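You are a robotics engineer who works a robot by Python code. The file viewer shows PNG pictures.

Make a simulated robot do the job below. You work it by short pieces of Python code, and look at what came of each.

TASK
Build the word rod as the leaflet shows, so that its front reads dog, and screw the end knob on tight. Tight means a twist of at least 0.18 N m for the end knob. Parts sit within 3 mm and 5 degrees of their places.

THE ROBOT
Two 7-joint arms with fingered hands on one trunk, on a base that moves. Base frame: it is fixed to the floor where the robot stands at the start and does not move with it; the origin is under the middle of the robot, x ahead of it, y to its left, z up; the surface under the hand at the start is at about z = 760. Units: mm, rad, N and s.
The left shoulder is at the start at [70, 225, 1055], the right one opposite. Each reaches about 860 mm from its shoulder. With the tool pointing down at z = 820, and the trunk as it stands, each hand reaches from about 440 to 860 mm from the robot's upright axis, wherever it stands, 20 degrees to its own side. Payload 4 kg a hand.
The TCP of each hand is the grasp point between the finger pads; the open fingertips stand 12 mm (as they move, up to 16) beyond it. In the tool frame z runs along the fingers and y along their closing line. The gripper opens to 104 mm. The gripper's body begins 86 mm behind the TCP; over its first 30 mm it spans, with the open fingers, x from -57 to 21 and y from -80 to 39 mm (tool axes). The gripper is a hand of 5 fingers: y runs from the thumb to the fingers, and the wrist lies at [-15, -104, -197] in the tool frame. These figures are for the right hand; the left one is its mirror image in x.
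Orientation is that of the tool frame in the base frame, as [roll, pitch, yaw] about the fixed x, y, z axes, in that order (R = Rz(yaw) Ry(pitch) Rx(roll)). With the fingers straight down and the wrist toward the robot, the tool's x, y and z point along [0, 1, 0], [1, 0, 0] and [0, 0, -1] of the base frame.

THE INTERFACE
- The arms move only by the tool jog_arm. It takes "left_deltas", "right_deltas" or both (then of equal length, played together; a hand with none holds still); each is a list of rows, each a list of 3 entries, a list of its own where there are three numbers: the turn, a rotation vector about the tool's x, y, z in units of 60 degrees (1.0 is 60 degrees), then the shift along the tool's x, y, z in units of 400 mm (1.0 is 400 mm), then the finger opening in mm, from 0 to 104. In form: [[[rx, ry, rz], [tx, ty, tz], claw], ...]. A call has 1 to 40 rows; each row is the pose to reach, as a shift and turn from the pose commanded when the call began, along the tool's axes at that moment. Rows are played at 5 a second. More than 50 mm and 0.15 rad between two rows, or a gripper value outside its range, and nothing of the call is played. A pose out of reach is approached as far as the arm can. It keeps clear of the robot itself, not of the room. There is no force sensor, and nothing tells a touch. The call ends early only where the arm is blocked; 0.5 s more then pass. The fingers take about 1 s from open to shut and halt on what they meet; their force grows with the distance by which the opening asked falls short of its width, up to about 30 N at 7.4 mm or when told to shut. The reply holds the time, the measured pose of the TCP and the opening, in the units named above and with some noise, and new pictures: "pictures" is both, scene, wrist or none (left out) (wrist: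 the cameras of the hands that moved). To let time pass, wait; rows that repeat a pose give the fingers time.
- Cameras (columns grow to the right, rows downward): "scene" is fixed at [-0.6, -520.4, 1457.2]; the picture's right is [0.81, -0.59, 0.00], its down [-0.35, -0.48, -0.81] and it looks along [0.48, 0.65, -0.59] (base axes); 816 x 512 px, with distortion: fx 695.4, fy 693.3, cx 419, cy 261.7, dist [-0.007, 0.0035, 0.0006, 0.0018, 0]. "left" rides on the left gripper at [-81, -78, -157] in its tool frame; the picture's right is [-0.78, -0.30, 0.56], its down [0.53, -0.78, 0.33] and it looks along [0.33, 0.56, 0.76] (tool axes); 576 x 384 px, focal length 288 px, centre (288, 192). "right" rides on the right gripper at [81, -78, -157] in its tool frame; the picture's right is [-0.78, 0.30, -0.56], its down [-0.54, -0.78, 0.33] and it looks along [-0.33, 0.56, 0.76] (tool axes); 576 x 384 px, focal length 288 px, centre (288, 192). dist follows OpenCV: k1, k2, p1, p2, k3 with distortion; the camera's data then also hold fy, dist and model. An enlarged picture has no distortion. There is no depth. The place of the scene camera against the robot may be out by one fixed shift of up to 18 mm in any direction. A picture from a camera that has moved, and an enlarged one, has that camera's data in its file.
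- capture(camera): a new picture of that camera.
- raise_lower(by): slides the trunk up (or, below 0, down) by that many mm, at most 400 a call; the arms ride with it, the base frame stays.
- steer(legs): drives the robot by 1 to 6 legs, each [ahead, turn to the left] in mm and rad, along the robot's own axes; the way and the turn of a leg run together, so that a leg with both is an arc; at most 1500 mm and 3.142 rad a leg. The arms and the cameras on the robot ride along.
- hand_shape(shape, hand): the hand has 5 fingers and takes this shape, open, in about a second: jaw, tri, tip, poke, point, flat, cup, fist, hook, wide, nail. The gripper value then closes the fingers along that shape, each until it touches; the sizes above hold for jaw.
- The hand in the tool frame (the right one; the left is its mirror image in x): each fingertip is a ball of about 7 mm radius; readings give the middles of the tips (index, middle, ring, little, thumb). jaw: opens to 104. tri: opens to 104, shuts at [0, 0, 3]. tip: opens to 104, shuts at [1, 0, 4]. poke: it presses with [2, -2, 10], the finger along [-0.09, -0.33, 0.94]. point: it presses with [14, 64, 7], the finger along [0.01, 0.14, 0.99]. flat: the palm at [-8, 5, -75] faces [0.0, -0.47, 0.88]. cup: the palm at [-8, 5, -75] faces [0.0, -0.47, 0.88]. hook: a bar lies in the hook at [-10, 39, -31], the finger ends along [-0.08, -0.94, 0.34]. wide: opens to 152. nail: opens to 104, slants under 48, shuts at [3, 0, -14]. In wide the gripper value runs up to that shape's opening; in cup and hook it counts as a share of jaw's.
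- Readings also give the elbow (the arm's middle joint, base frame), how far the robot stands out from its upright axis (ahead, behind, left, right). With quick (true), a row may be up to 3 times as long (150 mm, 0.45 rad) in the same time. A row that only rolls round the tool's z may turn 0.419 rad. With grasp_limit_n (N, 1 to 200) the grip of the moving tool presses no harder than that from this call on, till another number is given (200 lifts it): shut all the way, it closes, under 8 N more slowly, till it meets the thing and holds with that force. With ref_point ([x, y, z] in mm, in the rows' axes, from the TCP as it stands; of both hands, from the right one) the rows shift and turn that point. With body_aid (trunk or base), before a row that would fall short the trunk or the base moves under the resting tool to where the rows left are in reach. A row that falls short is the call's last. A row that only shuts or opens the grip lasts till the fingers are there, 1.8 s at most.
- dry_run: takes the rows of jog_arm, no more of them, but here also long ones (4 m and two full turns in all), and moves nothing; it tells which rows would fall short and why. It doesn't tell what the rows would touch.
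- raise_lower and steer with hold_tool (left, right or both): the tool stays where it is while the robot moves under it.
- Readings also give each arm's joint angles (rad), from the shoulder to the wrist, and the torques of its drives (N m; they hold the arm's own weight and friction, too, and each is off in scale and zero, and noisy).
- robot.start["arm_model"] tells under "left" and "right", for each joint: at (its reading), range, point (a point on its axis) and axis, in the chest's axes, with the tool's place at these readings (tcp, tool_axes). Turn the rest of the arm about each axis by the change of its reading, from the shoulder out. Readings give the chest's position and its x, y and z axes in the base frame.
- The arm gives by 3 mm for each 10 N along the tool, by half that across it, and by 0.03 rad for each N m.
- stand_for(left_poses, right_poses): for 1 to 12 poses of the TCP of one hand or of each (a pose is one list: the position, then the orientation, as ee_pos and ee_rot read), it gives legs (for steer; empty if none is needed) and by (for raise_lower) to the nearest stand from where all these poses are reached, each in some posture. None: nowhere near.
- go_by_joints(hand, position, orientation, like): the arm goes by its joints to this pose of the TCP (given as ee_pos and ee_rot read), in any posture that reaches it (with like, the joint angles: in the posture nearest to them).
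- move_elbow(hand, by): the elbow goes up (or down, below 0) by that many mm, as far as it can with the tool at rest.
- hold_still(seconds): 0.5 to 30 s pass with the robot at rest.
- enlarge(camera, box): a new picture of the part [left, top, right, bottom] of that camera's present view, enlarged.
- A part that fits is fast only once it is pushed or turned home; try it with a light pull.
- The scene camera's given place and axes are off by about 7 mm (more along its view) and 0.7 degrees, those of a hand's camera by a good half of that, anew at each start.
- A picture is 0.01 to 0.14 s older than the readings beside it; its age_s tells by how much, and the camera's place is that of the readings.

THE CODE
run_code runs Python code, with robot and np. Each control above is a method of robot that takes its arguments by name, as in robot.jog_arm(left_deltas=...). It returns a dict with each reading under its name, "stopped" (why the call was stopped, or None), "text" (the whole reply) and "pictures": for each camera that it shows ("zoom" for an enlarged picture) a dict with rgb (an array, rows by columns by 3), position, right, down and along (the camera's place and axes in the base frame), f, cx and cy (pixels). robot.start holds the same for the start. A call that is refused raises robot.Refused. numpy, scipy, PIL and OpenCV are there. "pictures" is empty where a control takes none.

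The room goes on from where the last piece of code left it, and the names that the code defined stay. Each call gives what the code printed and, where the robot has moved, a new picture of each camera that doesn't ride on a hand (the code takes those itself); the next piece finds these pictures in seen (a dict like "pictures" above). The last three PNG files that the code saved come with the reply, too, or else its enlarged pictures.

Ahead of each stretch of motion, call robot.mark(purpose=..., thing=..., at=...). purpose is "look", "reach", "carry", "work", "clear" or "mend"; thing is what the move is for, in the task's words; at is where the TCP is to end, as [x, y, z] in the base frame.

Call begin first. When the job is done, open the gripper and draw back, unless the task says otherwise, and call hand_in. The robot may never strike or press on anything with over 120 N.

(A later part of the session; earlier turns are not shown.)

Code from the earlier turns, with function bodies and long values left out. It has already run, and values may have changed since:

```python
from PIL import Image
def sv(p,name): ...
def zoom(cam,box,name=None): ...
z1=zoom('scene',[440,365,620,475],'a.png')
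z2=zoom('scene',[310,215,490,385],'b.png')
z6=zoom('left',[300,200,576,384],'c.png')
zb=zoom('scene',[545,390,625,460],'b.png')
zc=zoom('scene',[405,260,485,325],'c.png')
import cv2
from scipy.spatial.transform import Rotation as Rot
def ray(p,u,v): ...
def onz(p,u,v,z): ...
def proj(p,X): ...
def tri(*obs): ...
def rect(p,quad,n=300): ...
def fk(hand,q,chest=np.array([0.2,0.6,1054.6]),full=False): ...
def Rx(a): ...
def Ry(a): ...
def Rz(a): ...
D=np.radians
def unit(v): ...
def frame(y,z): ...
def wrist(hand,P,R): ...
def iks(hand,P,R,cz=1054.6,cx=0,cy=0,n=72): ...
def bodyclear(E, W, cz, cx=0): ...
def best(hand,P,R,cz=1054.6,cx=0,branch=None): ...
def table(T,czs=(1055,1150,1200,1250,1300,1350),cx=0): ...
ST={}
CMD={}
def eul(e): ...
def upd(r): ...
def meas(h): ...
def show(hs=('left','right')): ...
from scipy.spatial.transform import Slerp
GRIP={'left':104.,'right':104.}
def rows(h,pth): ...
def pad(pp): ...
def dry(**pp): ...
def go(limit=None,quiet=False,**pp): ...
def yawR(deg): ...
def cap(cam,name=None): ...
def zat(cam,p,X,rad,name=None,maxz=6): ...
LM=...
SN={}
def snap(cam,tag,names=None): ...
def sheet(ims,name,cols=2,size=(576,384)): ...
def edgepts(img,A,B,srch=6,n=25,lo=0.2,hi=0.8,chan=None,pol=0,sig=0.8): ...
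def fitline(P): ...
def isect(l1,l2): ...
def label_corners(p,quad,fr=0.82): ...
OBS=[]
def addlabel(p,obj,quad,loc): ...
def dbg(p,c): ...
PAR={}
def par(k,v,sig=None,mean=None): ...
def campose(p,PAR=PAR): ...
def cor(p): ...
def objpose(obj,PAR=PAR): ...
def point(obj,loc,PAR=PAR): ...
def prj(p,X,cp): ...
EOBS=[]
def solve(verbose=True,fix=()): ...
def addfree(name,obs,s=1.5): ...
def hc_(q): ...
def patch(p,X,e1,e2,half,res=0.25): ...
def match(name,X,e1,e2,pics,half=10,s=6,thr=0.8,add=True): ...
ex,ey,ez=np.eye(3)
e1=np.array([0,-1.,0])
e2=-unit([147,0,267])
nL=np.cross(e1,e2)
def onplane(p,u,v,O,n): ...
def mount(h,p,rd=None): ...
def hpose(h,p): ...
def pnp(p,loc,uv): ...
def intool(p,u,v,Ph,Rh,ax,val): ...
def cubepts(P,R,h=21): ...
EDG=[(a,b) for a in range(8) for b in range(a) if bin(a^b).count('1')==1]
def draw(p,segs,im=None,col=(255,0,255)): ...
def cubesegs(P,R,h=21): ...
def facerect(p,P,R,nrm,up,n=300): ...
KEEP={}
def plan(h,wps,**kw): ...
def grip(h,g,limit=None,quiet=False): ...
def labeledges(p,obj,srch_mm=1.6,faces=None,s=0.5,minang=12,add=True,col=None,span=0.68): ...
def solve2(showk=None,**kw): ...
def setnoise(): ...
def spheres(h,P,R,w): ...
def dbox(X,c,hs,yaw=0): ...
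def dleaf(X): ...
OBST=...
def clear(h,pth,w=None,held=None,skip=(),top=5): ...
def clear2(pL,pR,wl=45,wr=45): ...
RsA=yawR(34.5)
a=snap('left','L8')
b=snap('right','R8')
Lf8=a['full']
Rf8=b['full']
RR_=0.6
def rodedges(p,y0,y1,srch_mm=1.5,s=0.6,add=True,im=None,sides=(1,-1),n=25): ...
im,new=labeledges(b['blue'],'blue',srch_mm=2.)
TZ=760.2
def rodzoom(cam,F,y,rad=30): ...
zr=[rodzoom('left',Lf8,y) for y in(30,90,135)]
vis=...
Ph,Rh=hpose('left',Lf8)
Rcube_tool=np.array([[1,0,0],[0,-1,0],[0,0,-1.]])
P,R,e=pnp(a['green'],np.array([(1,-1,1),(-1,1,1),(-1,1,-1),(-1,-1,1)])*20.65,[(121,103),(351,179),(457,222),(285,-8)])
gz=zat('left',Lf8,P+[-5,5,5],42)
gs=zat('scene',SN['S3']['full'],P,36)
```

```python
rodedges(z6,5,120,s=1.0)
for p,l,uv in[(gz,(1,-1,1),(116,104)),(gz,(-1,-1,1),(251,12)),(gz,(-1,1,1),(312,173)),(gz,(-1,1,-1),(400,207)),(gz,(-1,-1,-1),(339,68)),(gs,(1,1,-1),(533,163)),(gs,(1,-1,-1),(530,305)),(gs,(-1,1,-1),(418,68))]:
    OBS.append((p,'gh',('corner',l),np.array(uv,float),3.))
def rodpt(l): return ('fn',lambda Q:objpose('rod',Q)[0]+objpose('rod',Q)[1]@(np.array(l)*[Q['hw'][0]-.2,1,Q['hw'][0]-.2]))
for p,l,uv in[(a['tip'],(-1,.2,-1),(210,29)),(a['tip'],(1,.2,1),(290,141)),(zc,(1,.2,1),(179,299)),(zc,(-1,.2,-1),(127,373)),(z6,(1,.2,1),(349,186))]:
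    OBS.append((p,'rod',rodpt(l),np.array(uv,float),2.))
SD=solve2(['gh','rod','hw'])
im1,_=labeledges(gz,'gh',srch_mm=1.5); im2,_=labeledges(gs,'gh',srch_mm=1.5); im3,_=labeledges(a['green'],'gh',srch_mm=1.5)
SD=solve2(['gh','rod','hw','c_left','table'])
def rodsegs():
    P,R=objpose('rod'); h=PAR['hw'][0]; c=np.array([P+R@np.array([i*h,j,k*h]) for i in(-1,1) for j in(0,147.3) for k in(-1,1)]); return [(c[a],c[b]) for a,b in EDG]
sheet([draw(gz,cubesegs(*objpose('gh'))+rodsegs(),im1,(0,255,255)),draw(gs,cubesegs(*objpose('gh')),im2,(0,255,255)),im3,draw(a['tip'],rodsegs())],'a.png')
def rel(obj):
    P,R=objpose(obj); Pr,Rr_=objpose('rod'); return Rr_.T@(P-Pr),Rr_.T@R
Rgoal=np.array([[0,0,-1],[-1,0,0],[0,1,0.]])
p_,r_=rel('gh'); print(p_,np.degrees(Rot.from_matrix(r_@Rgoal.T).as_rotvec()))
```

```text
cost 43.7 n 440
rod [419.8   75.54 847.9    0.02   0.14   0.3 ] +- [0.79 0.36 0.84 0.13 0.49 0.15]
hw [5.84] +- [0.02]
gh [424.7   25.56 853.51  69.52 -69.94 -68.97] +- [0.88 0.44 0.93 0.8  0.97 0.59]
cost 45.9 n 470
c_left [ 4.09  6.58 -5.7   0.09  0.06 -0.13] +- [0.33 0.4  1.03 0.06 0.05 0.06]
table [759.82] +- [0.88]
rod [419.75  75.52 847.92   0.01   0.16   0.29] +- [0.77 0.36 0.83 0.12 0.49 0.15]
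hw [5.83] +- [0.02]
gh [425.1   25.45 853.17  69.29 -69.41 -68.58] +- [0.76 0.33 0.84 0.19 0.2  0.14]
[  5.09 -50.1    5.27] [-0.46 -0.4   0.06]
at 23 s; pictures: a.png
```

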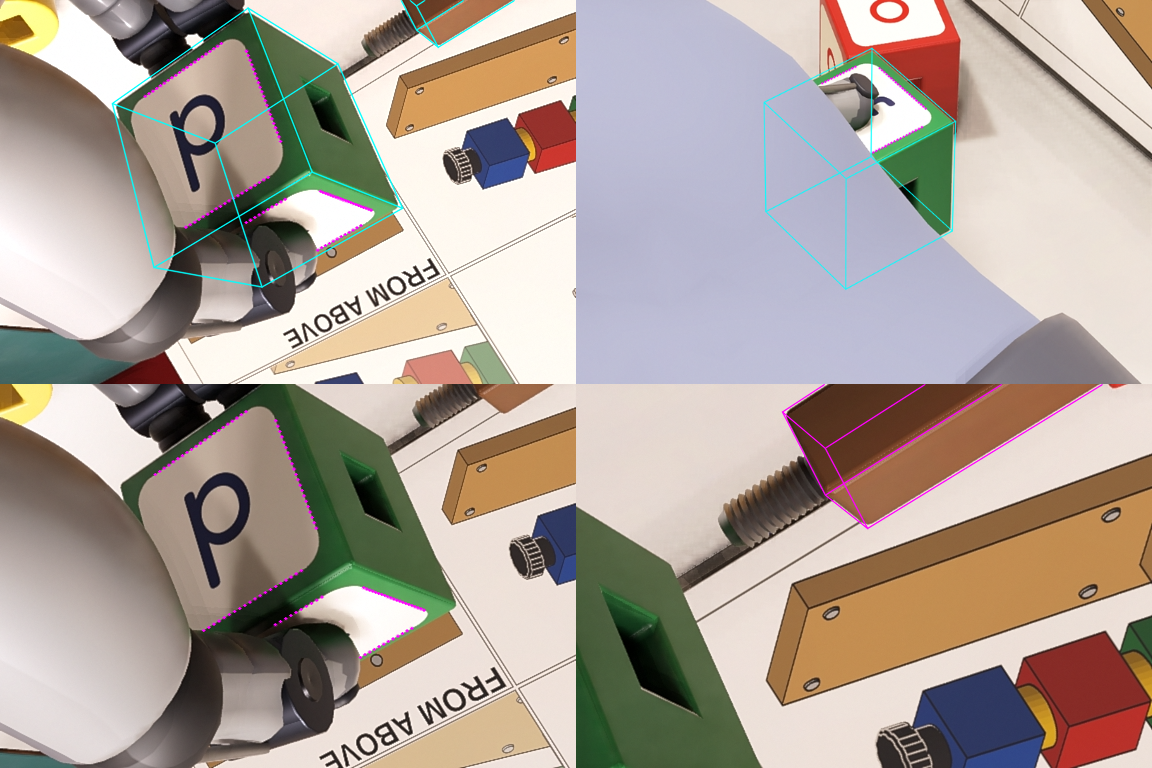

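```python
def align(h,obj,ytarget,Rgoal,dx=0,dz=0):
    # new commanded pose that puts obj's centre on the rod axis at ytarget
    P,R=objpose(obj); Pr,Rr_=objpose('rod'); Rr_=Rz(Rot.from_matrix(Rr_).as_rotvec()[2])
    dR=Rr_@Rgoal@R.T; Pt=Pr+Rr_@np.array([dx,ytarget,dz]); Pc,Rc=CMD[h]
    return Pt+dR@(Pc-P),dR@Rc
Pg_,Rg_=objpose('gh')
for uv in[(301,79),(327,96),(350,145),(319,125)]: print(Rg_.T@(onplane(gz,*uv,Pg_-21*Rg_[:,0],Rg_[:,0])-Pg_))
P1,R1=align('left','gh',-41,Rgoal); P2,R2=align('left','gh',-24,Rgoal); print(CMD['left'][0],P1,P2)
robot.mark(purpose='carry',thing='green cube (d)',at=(P2+[0,150,0]).round().tolist())
r=go(left=plan('left',[(P1,R1,None,8),(P2,R2,None,8)],smooth=2))
def reheld(old,new,h,Fold,Fnew):
    o0,R0_=campose(Fold); o1,R1_=campose(Fnew); P,R=objpose(old)
    par(new,np.r_[o1+R1_@R0_.T@(P-o0),Rot.from_matrix(R1_@R0_.T@R).as_rotvec()])
F9=snap('left','L9',[])['full']; mount('left',F9); reheld('gh','gh9','left',Lf8,F9)
P,R=objpose('gh9'); gz9=zat('left',F9,P+[-5,8,5],42); gs9=zat('scene',SN['S3']['full'],P,36); gt9=zat('left',F9,P+[0,28,0],18)
im1,_=labeledges(gz9,'gh9'); im2,_=labeledges(gs9,'gh9'); zr9=rodzoom('left',F9,50,35); im3=rodedges(zr9,15,75); im4=rodedges(gt9,3,16)
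setnoise(); SD=solve2(['gh9','rod','hw','c_left','table'])
p_,r_=rel('gh9'); print(p_,np.degrees(Rot.from_matrix(r_@Rgoal.T).as_rotvec()))
sheet([im1,draw(gs9,cubesegs(*objpose('gh9')),im2,(0,255,255)),im3,im4],'a.png')
```

```text
[-21.    -6.18   7.56]
[-21.    -5.2   -3.75]
[-21.     7.94  -5.03]
[-21.     6.29   8.07]
[418.  24. 853.] [412.85  33.09 847.77] [412.76  50.09 847.77]
["left joints allow a turn about the tool's z of: [0.698, -3.84]"]
left [412.7  49.4 846.8] w 35.3  err [-0.06 -0.69 -0.97] [-0.05 -0.06 -0.12] deg 
  q [ 0.89  0.28 -2.13  1.87 -0.17 -1.64 -1.04] elb [313.8, 300.2, 1079.6] 
  tq [12.31, -1.76, 6.37, 5.17, -0.59, -0.44, 0.15]
t 24.0 chest [1.4, 0.4, 1290.1]
cost 48.3 n 502
c_left [ 4.03  6.69 -5.69  0.08  0.05 -0.13] +- [0.31 0.39 1.02 0.06 0.05 0.06]
table [759.76] +- [0.86]
rod [419.82  75.67 847.81   0.02   0.21   0.3 ] +- [0.77 0.34 0.81 0.11 0.48 0.15]
hw [5.83] +- [0.02]
gh9 [419.98  50.73 848.39  69.21 -69.24 -69.18] +- [0.78 0.33 0.83 0.28 0.3  0.2 ]
[  0.02 -24.94   0.59] [-0.12 -0.16 -0.23]
at 24 s; pictures: scene, a.png
```

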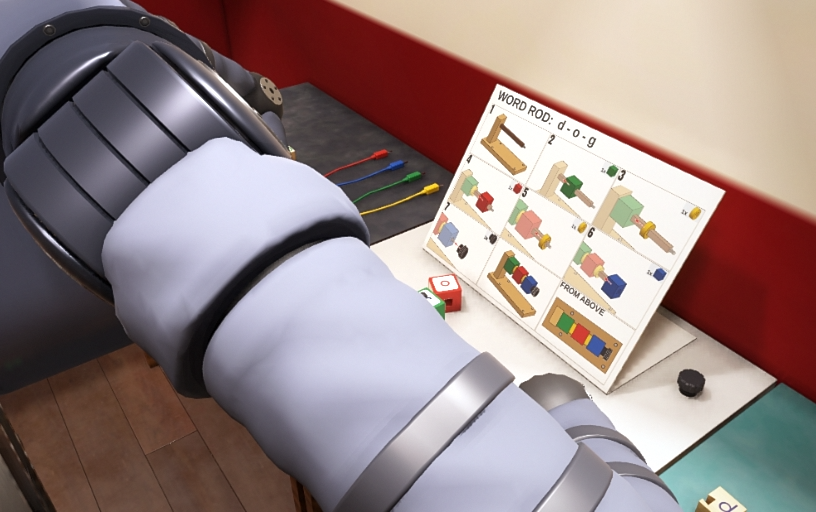

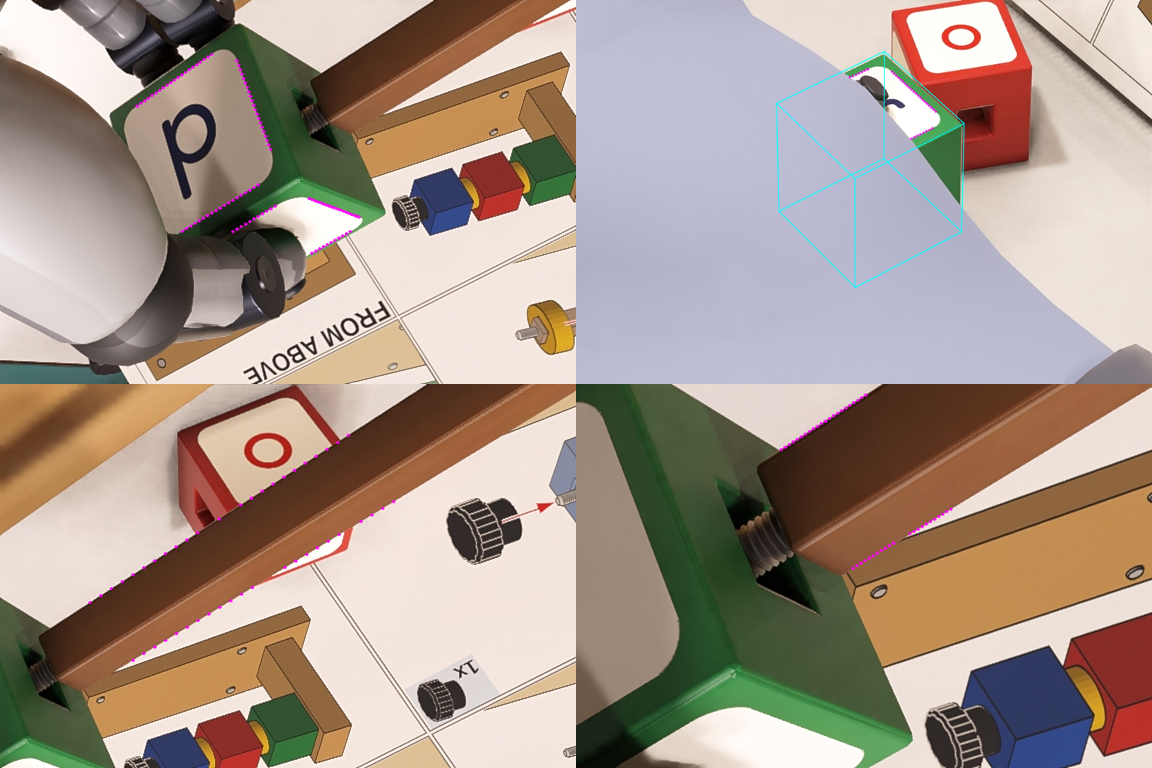

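```python
def holesegs(P,R,x=-21,h=7.):
    c=[P+R@np.array([x,i*h,j*h]) for i,j in((1,1),(1,-1),(-1,-1),(-1,1))]; return [(c[i-1],c[i]) for i in range(4)]
def bright(p,g=0.6): q=dict(p); q['rgb']=np.uint8(255*(p['rgb']/255.)**g); return q
P,R=objpose('gh9'); 
i1=draw(bright(gt9),holesegs(P,R)+cubesegs(P,R)); P0_,R0_=objpose('gh'); i2=draw(bright(a['tip']),holesegs(P0_,R0_)+cubesegs(P0_,R0_))
i3=draw(bright(zb),holesegs(*objpose('green'))+cubesegs(*objpose('green'))); i4=draw(bright(b['blue']),holesegs(*objpose('blue'))+cubesegs(*objpose('blue')))
sheet([i1,i2,i3,i4],'a.png',2,(768,512))
```

```text
at 24 s; pictures: a.png
```

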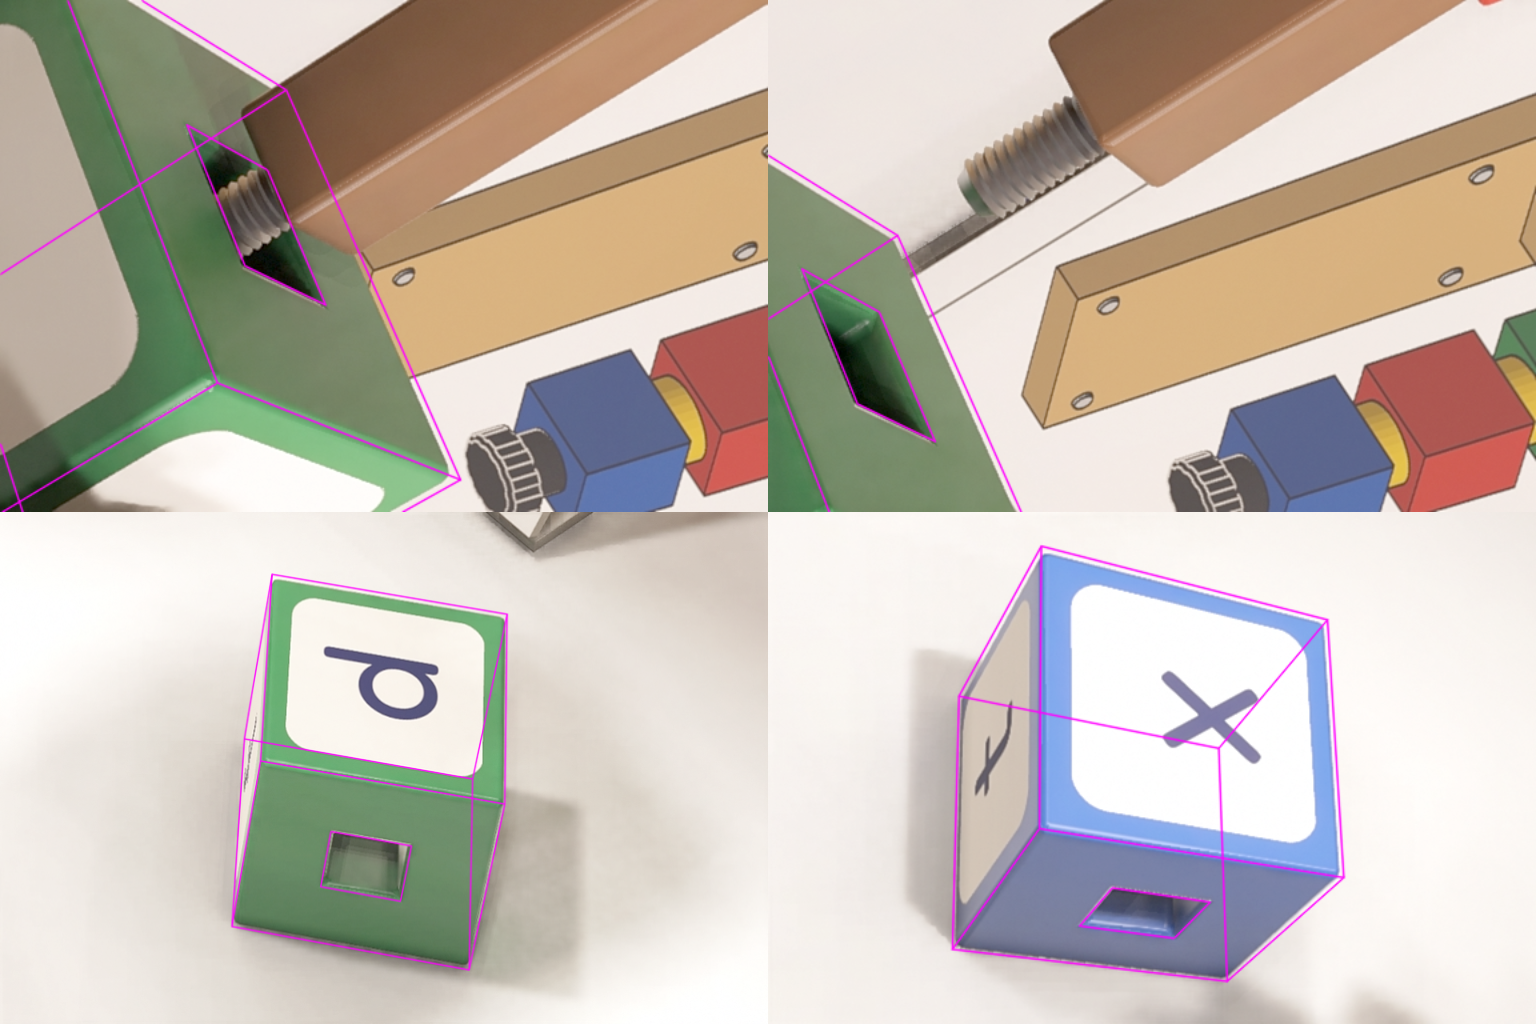

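```python
P1,R1=align('left','gh9',-23.5,Rgoal); P2,R2=align('left','gh9',-8,Rgoal)
r=go(left=plan('left',[(P1,R1,None,2),(P2,R2,None,4)],smooth=1))
def inhand(old,Fold,Fnew):
    P0,R0_=objpose(old); o0,Rc0=campose(Fold); o1,Rc1=campose(Fnew); return o1+Rc1@Rc0.T@(P0-o0),Rc1@Rc0.T@R0_
F10=snap('left','L10',[])['full']; P,R=inhand('gh9',F9,F10); print(objpose('rod')[1].T@(P-objpose('rod')[0]))
z=zat('left',F10,P+[-5,8,5],42); sheet([draw(z,cubesegs(P,R)+holesegs(P,R)),F10],'a.png')
```

```text
["left joints allow a turn about the tool's z of: [0.698, -3.84]"]
left [412.8  66.  846.4] w 35.2  err [ 0.15 -1.   -0.78] [-0.15 -0.01 -0.23] deg 
  q [ 0.9   0.33 -2.15  1.89 -0.19 -1.63 -1.03] elb [312.4, 312.5, 1082.8] 
  tq [11.86, -0.71, 6.08, 4.91, -0.42, -0.4, 0.18]
t 25.5 chest [1.2, 0.2, 1290.1]
[ 0.41 -8.22  0.31]
at 25 s; pictures: scene, a.png
```

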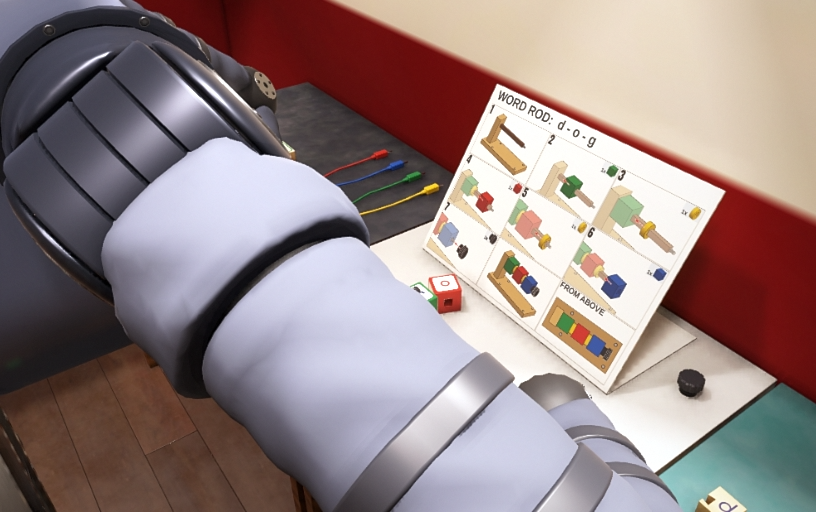

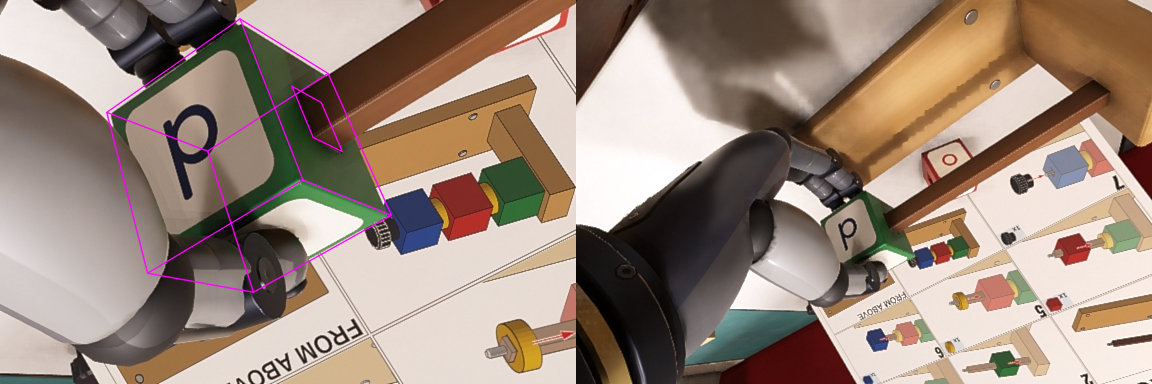

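```python
zroot=zat('left',F10,[419,223,848],25); Pr,Rr_=objpose('rod')
c=[Pr+Rr_@np.array([i*5.8,147.3,k*5.8]) for i,k in((1,1),(1,-1),(-1,-1),(-1,1))]
Image.fromarray(draw(bright(zroot),[(c[i-1],c[i]) for i in range(4)])).save('a.png')
ax=Rz(D(0.3))@ey
Pc,Rc=CMD['left']
pL=plan('left',[(Pc+ax*122,None,None,18),(Pc+ax*135.3,None,None,5)],smooth=2)
clear('left',pL,w=42); dry(left=pL);
```

```text
left [('iDIP', 'post', 2.5, 11), ('iT', 'post', 3.4, 11), ('thT', 'rod', 9.2, 0), ('thIP', 'post', 10.3, 11), ('mPIP', 'base', 10.8, 0)]
12 rows: every row is in reach
left fingertips at the last pose, as now bent (base frame): [[416.0, 212.0, 823.0], [416.0, 194.0, 823.0], [347.0, 177.0, 852.0], [342.0, 165.0, 853.0], [415.0, 202.0, 874.0]]
at 25 s; pictures: scene, a.png
```

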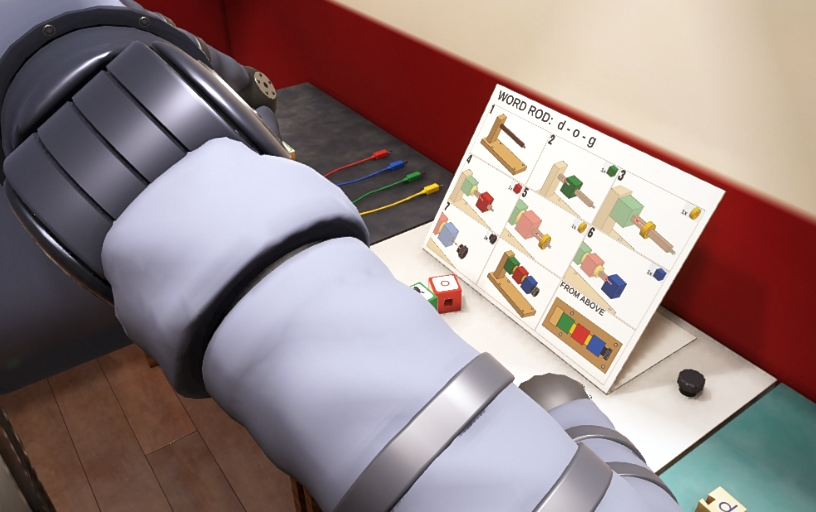

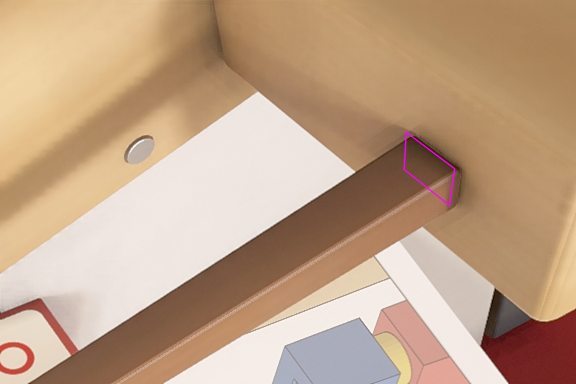

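```python
pL=plan('left',[(Pc+ax*122,None,None,18),(Pc+ax*136.2,None,None,5)],smooth=2)
r=go(left=pL)
F11=snap('left','L11',[])['full']; mount('left',F11); P,R=inhand('gh9',F9,F11); print(objpose('rod')[1].T@(P-objpose('rod')[0]))
z=zat('left',F11,P+[-5,8,5],42); sheet([draw(z,cubesegs(P,R)),F11],'a.png'); sv(z,'b.png')
```

```text
["left joints allow a turn about the tool's z of: [0.873, -3.665]"]
left [410.5 202.3 845.6] w 35.2  err [-1.44 -0.9  -1.58] [-0.21 -0.07 -0.4 ] deg 
  q [ 0.9   0.76 -2.19  2.04 -0.43 -1.41 -1.02] elb [260.7, 439.0, 1126.4] 
  tq [9.66, 3.44, 4.69, 5.01, -0.19, -0.58, 0.22]
t 28.0 chest [1.4, 0.4, 1290.5]
[ -0.76 126.71   0.16]
at 28 s; pictures: scene, a.png, b.png
```

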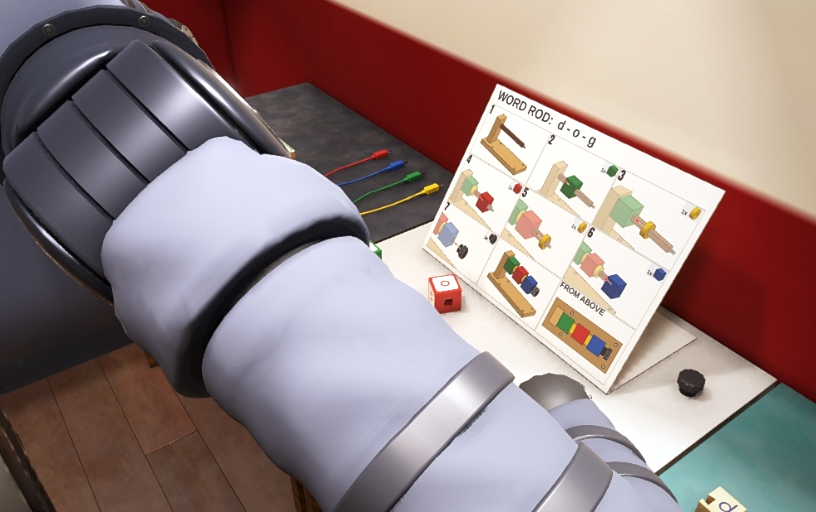

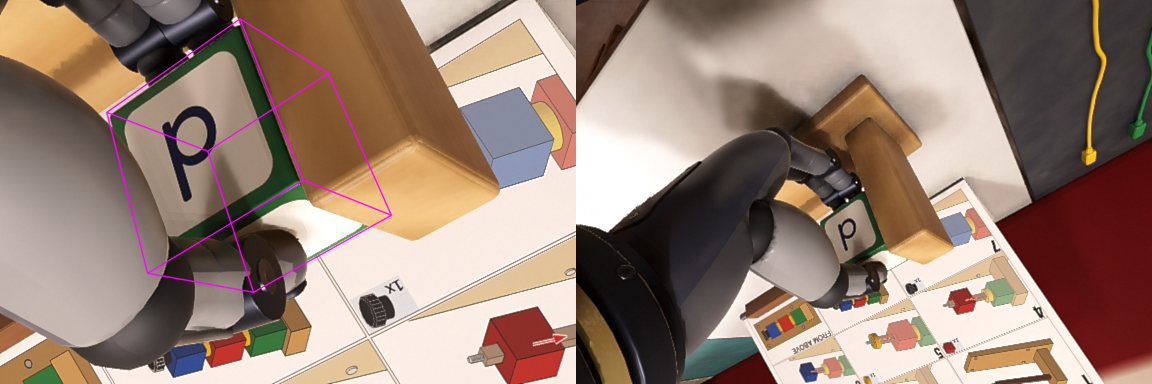

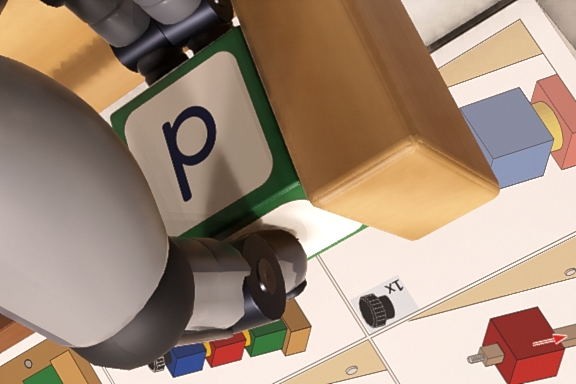

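```python
def circlepts(p,C,n,rad,angs,srch_mm=1.5,chan=None,pol=0):
    u=unit(np.cross(n,[0.3,0.5,0.81])); v=np.cross(n,u); cp=campose(p); out=[]
    for t in angs:
        e=u*np.cos(t)+v*np.sin(t); tg=np.cross(n,e)
        A,B,M=prj(p,np.array([C+e*rad-tg*.4,C+e*rad+tg*.4,C+e*(rad+1)]),cp); d=unit(B-A); pm=(M-(A+B)/2)@np.array([-d[1],d[0]])
        q=edgepts(p['rgb'],A,B,srch=max(3,abs(pm)*srch_mm),n=1,lo=.5,hi=.5,chan=chan,pol=pol*np.sign(pm))
        if len(q): out.append(q[0])
    return np.array(out)
def circsegs(C,n,rad,N=48):
    u=unit(np.cross(n,[0.3,0.5,0.81])); v=np.cross(n,u); c=[C+rad*(u*np.cos(t)+v*np.sin(t)) for t in np.linspace(0,2*np.pi,N,endpoint=False)]; return [(c[i-1],c[i]) for i in range(N)]
def sqsegs(C,R,h): c=[C+R@np.array([i*h,j*h,0]) for i,j in((1,1),(1,-1),(-1,-1),(-1,1))]; return [(c[i-1],c[i]) for i in range(4)]
def spsegs(C,R,rad=15,t=12): return circsegs(C+R[:,2]*t/2,R[:,2],rad)+circsegs(C-R[:,2]*t/2,R[:,2],rad)+sqsegs(C+R[:,2]*t/2,R,7)
CA=PAR['spA']-[0,0,6]; CB=PAR['spB']-[0,0,6]; print(CA,CB)
sheet([draw(SN['R8']['spA'],spsegs(CA,Rz(D(34.5)))),draw(SN['L4']['spA'],spsegs(CA,Rz(D(34.5)))),draw(SN['R8']['spB'],spsegs(CB,Rz(D(63.5)))),draw(z1,spsegs(CB,Rz(D(63.5))))],'a.png',2,(768,512))
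OBST['green']=lambda X:dbox(X,[419,202.5,848],[21]*3); OBST['rod']=lambda X:dbox(X,[419.5,142.5,848],[6,80.5,6]); OBST['post']=lambda X:dbox(X,[419,236,828],[25,12.5,52])
OBST['base']=lambda X:dbox(X,[419,147,TZ+7],[45,114,9])
Pc,Rc=CMD['left']; GRIP['left']=58.
RL=yawR(-35); sl=Slerp([0,1],Rot.from_matrix([Rc,RL]))
pL=plan('left',[(Pc+[-45,-2,2],None,None,20),([368,225,915],sl(.3).as_matrix(),None),([445,265,965],RL,66)])
clear('left',pL); dry(left=pL); GRIP['left']=0.
```

```text
[ 375.6  -217.45  765.87] [423.97 -42.55 766.08]
left [('iDIP', 'post', 3.8, 0), ('iT', 'post', 4.1, 0), ('thT', 'green', 6.3, 0), ('iT', 'green', 7.1, 1), ('mT', 'green', 7.3, 1)]
27 rows: every row is in reach
left fingertips at the last pose, as now bent (base frame): [[460.0, 245.0, 960.0], [469.0, 258.0, 960.0], [456.0, 288.0, 1030.0], [462.0, 298.0, 1034.0], [423.0, 281.0, 961.0]]
at 28 s; pictures: scene, a.png
```

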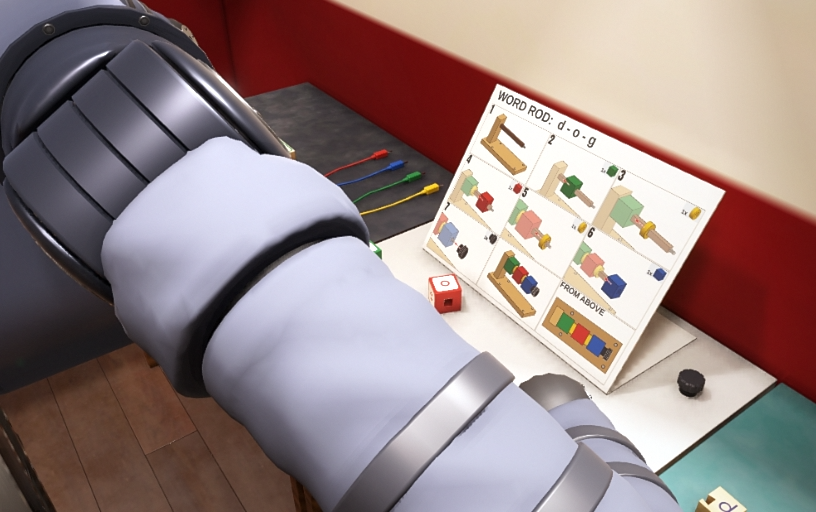

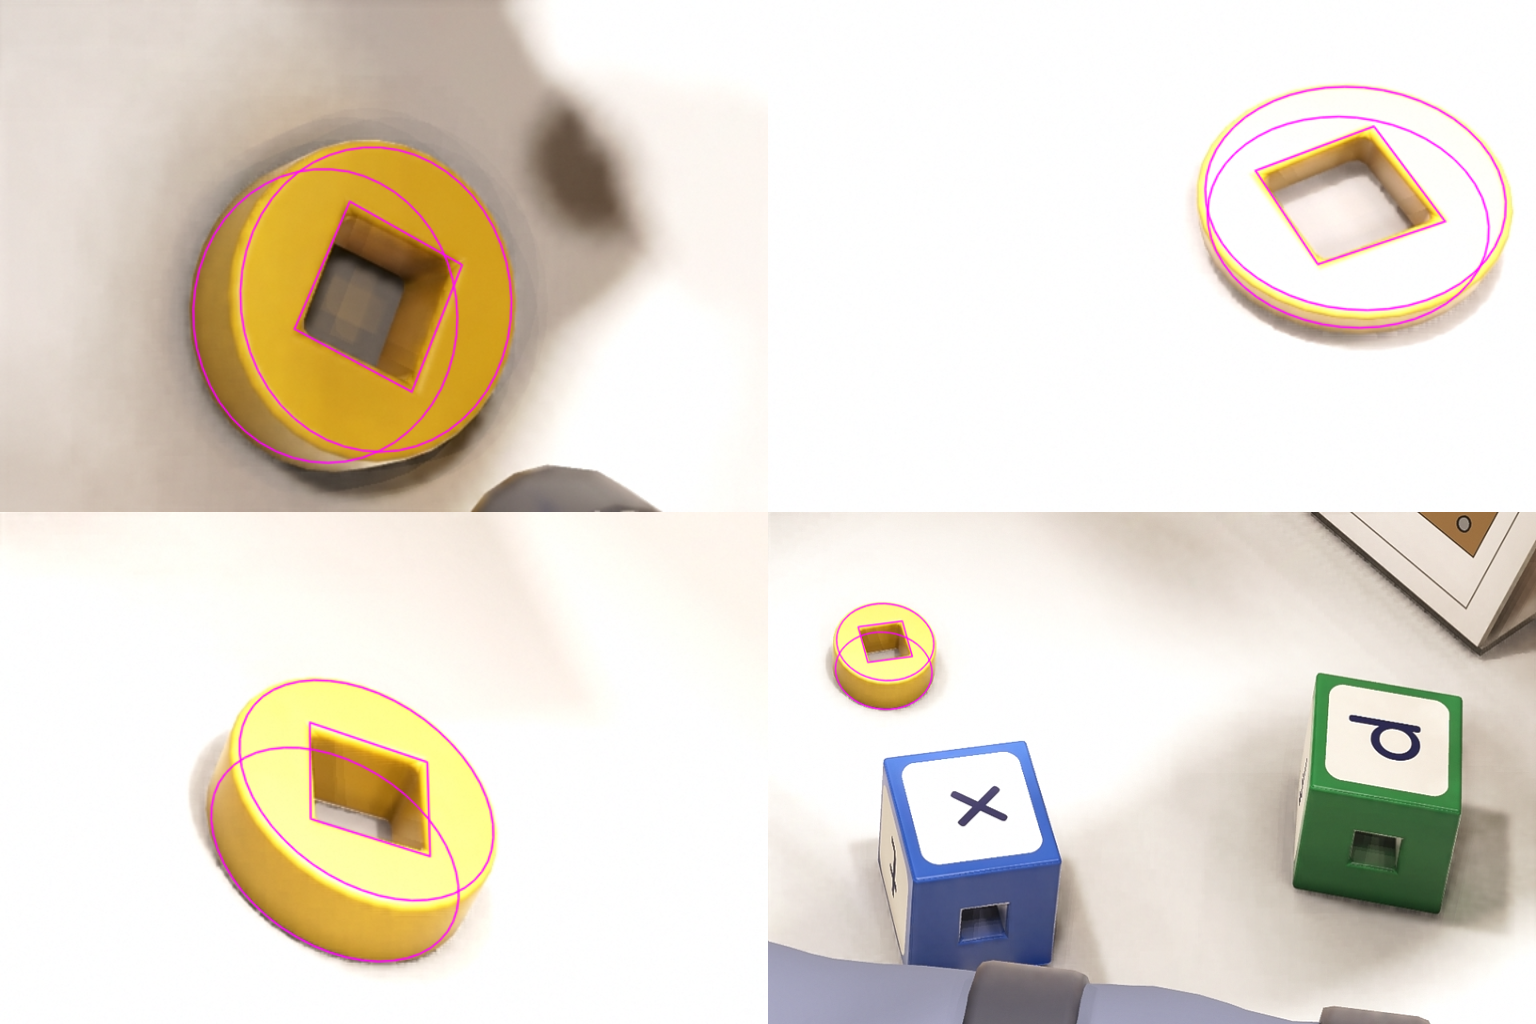

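```python
robot.mark(purpose='clear',thing='green cube (d)',at=[445,265,965])
GRIP['left']=56.
pL=[(Pc,Rc,56.)]+plan('left',[(Pc+[-45,-2,2],None,None,20),([368,225,915],sl(.3).as_matrix(),None),([445,265,965],RL,66)])
r=go(left=pL)
LM['green']=([419,202.5,848],36)
a=snap('left','L12'); mount('left',a['full']); print(a.keys())
sheet([a['full'],draw(a['green'],cubesegs(np.array([419.1,203,848]),Rz(D(.3))@Rgoal))],'a.png',2,(768,512))
```

```text
["left joints allow a turn about the tool's z of: [3.316, -2.443]"]
left [445.2 265.1 965. ] w 64.3  err [0.2 0.1 0. ] [ 0.02  0.03 -0.17] deg 
  q [ 0.85  1.34 -1.22  2.14  1.07 -0.74  0.29] elb [142.4, 540.2, 1234.8] 
  tq [10.1, 5.77, 8.9, 3.3, 0.03, 0.73, 0.12]
t 34.9 chest [0.6, 0.5, 1289.4]
dict_keys(['full', 'green', 'red', 'spB', 'tip', 'root', 's0', 's1', 's2', 's3'])
at 35 s; pictures: scene, a.png
```

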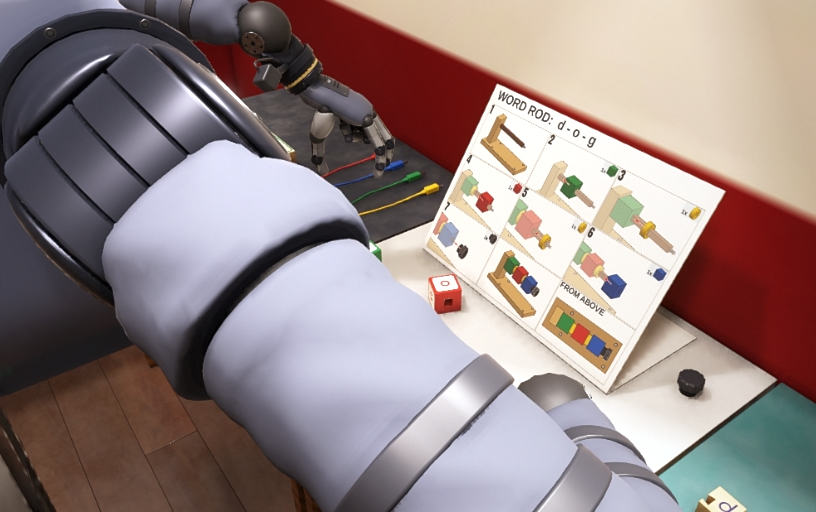

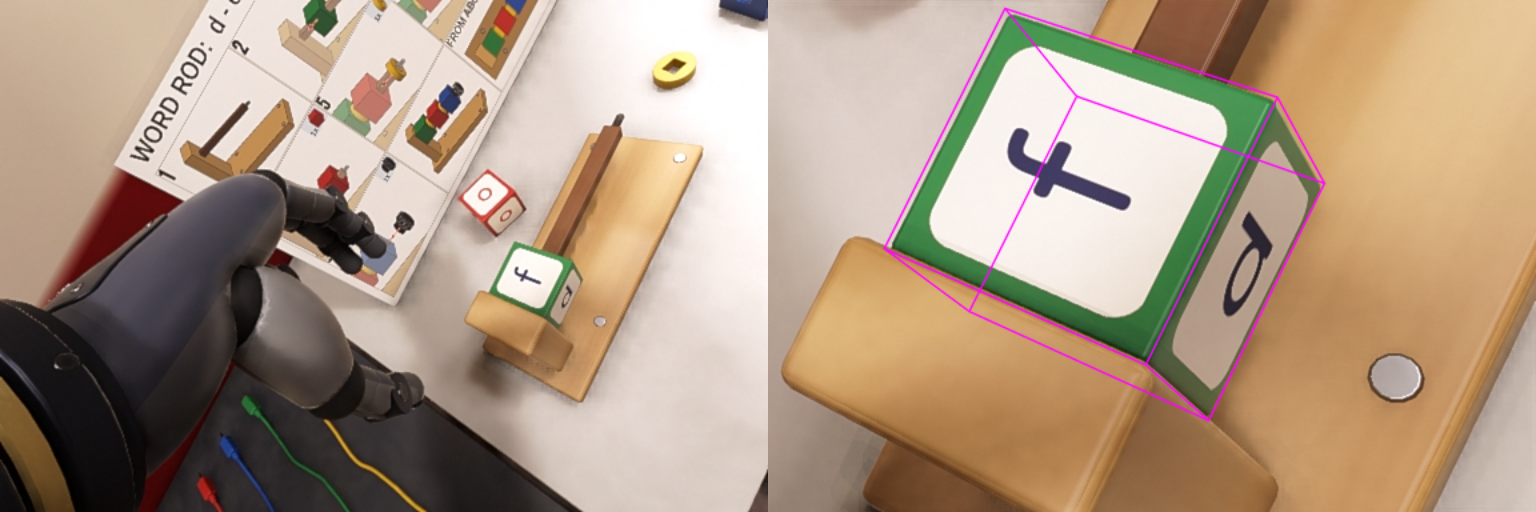

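```python
par('gr',np.r_[[419.1,203,847.6],Rot.from_matrix(Rz(D(.3))@Rgoal).as_rotvec()])
v=[labeledges(a['green'],'gr')[0],labeledges(a['red'],'red')[0],rodedges(a['tip'],3,25),rodedges(rodzoom('left',a['full'],70,35),45,95)]
def blob(p,X):
    u,v=prj(p,X,campose(p)); g=cv2.cvtColor(p['rgb'],cv2.COLOR_RGB2HSV); m=((g[...,1]<45)&(g[...,2]>120)).astype(np.uint8)
    n,lab,st,ce=cv2.connectedComponentsWithStats(m); i=lab[int(v),int(u)]
    return (ce[i]+.5,st[i,4]) if i>0 else (None,0)
for k in('s0','s3'):
    c,ar=blob(a[k],PAR[k]); print(k,c,ar,prj(a[k],PAR[k],campose(a[k])))
    if c is not None and ar<5000: OBS.append((a[k],k,('free',),c,1.))
setnoise(); SD=solve2(['gr','rod','red','spA','spB','table','c_left','c_right']); print(rel('gr')[0])
Pe=hpose('right',SN['R8']['full'])[0]-CMD['right'][0]; print('right err',Pe)
Ps=np.array([*PAR['spA'][:2],771.8])+RsA[:,0]*.5+RsA[:,1]*.3
robot.mark(purpose='reach',thing='first yellow spacer',at=Ps.round().tolist())
r=go(right=plan('right',[(Ps-[0.6,1.2,0]+[0,0,16],RsA,None,22),(Ps-[0.6,1.2,0],RsA,None,8)],smooth=2))
b=snap('right','R13',['spA','blue']); mount('right',b['full']); print(hpose('right',b['full'])[0],Ps)
sheet(v+[b['full'],draw(b['spA'],spsegs(PAR['spA']-[0,0,6],Rz(D(34.5)),15.7))],'a.png')
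```

```text
s0 [245.33 162.29] 1656 [248.36 161.45]
s3 [238.81 187.34] 1575 [236.95 184.57]
cost 52.9 n 550
c_left [ 4.04  6.58 -5.67  0.06  0.05 -0.15] +- [0.27 0.35 0.99 0.05 0.04 0.05]
c_right [-1.99 -0.95  6.9   0.49  0.07 -0.02] +- [0.49 0.54 1.02 0.07 0.06 0.06]
table [759.72] +- [0.78]
red [518.66 130.61   1.18] +- [0.76 0.32 0.  ]
spA [ 375.63 -217.58  771.86] +- [0.67 0.44 0.84]
spB [424.   -42.63 772.06] +- [0.85 0.75 1.17]
rod [419.87  75.68 847.72  -0.05   0.38   0.2 ] +- [0.72 0.33 0.77 0.1  0.36 0.09]
gr [419.2  202.84 847.26  69.4  -69.18 -69.14] +- [0.8  0.37 0.92 0.22 0.45 0.33]
[ -0.22 127.16  -0.35]
right err [1.14 1.29 0.71]
["right joints allow a turn about the tool's z of: [2.618, -0.698]"]
right [ 374.4 -216.4  772.4] w 48.6  err [-0.6  1.8  0.6] [ 0.08  0.09 -0.05] deg 
  q [ 0.44  1.08 -1.34  1.93  0.24 -0.52  0.79] elb [149.6, -506.1, 1134.0] 
  tq [9.64, 10.45, 4.37, 6.19, -0.27, 0.53, 0.05]
t 36.5 chest [0.7, 0.5, 1289.4]
[ 375.65 -216.12  772.56] [ 375.6 -217.   771.8]
at 37 s; pictures: scene, a.png
```

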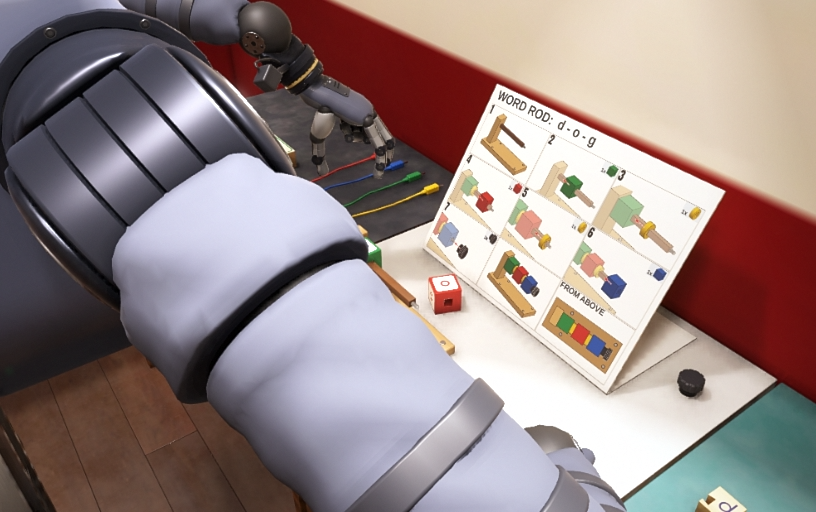

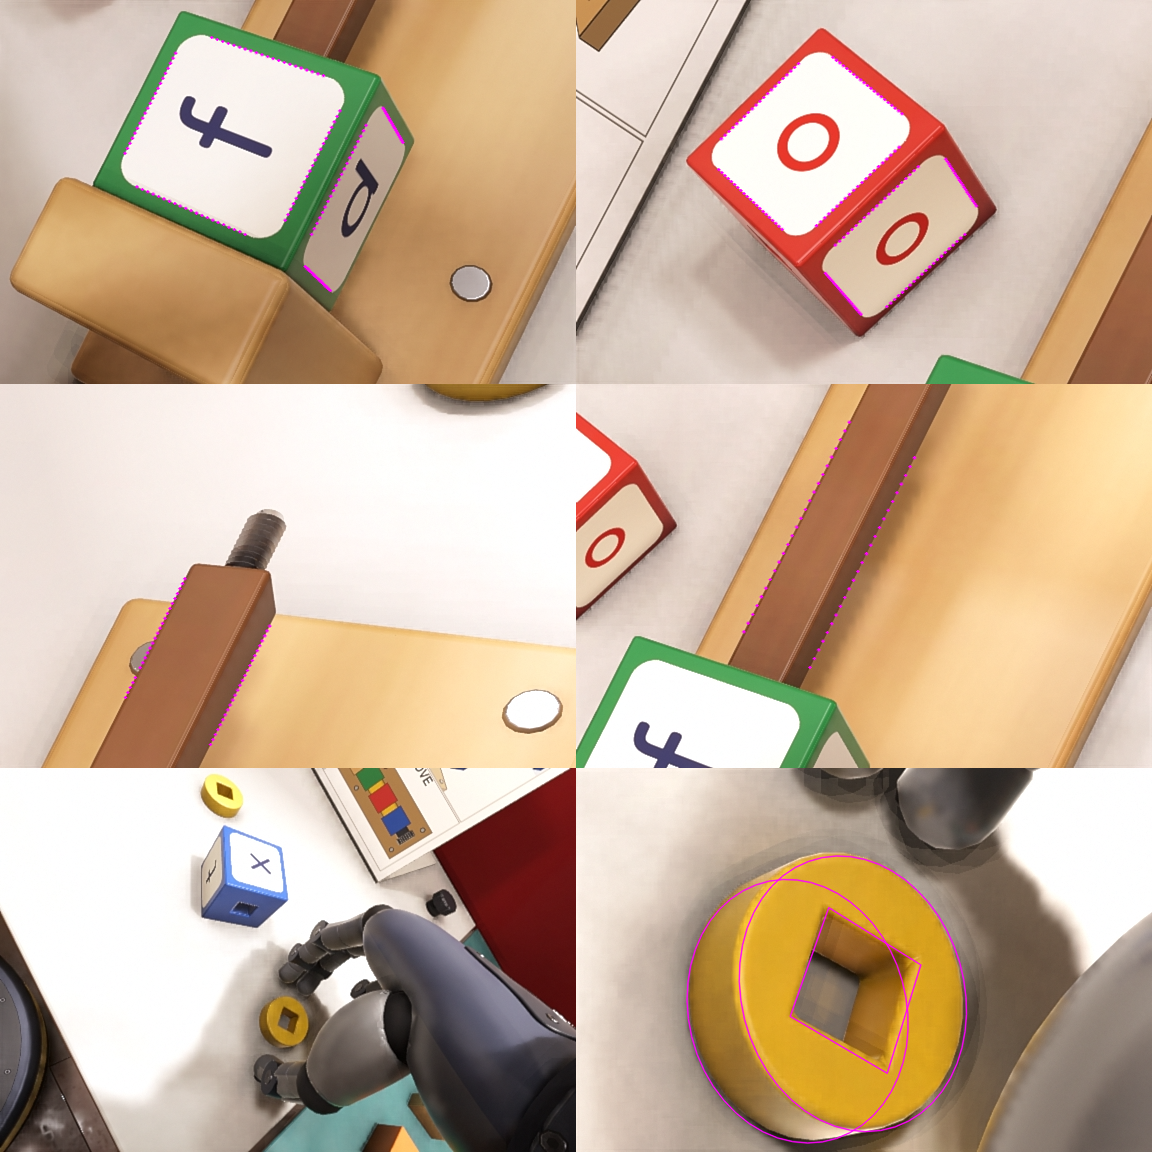

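```python
KEEP['spA13']=b['spA']; labeledges(b['blue'],'blue')
Pc,Rc=CMD['right']; Pn=Pc+[0,-0.5,-1.0]
r=go(limit=10,right=[(Pn,Rc,50.),(Pn,Rc,0.)]); print(ST['right_fingertips'])
b=snap('right','R14',['spA']); mount('right',b['full']); print(hpose('right',b['full'])[0])
sheet([b['full'],draw(b['spA'],spsegs(PAR['spA']-[0,0,6],Rz(D(34.5)),15.7))],'a.png',2,(768,512))
```

```text
["right joints allow a turn about the tool's z of: [2.618, -0.698]"]
right [ 375.7 -217.8  772.1] w 28.3  err [0.7 0.9 1.3] [-0.08  0.12 -0.05] deg 
  q [ 0.44  1.08 -1.34  1.93  0.24 -0.52  0.79] elb [149.6, -506.1, 1134.0] 
  tq [10.43, 10.76, 3.75, 5.83, -0.16, 0.38, -0.01]
t 37.6 chest [0.4, 0.9, 1288.1]
[[8.0, 21.1, 4.2], [-9.2, 19.2, 4.1], [-24.9, -7.7, -55.2], [-37.1, -8.2, -62.2], [0.8, -25.1, 4.6]]
[ 374.39 -218.94  771.91]
at 38 s; pictures: scene, a.png
```

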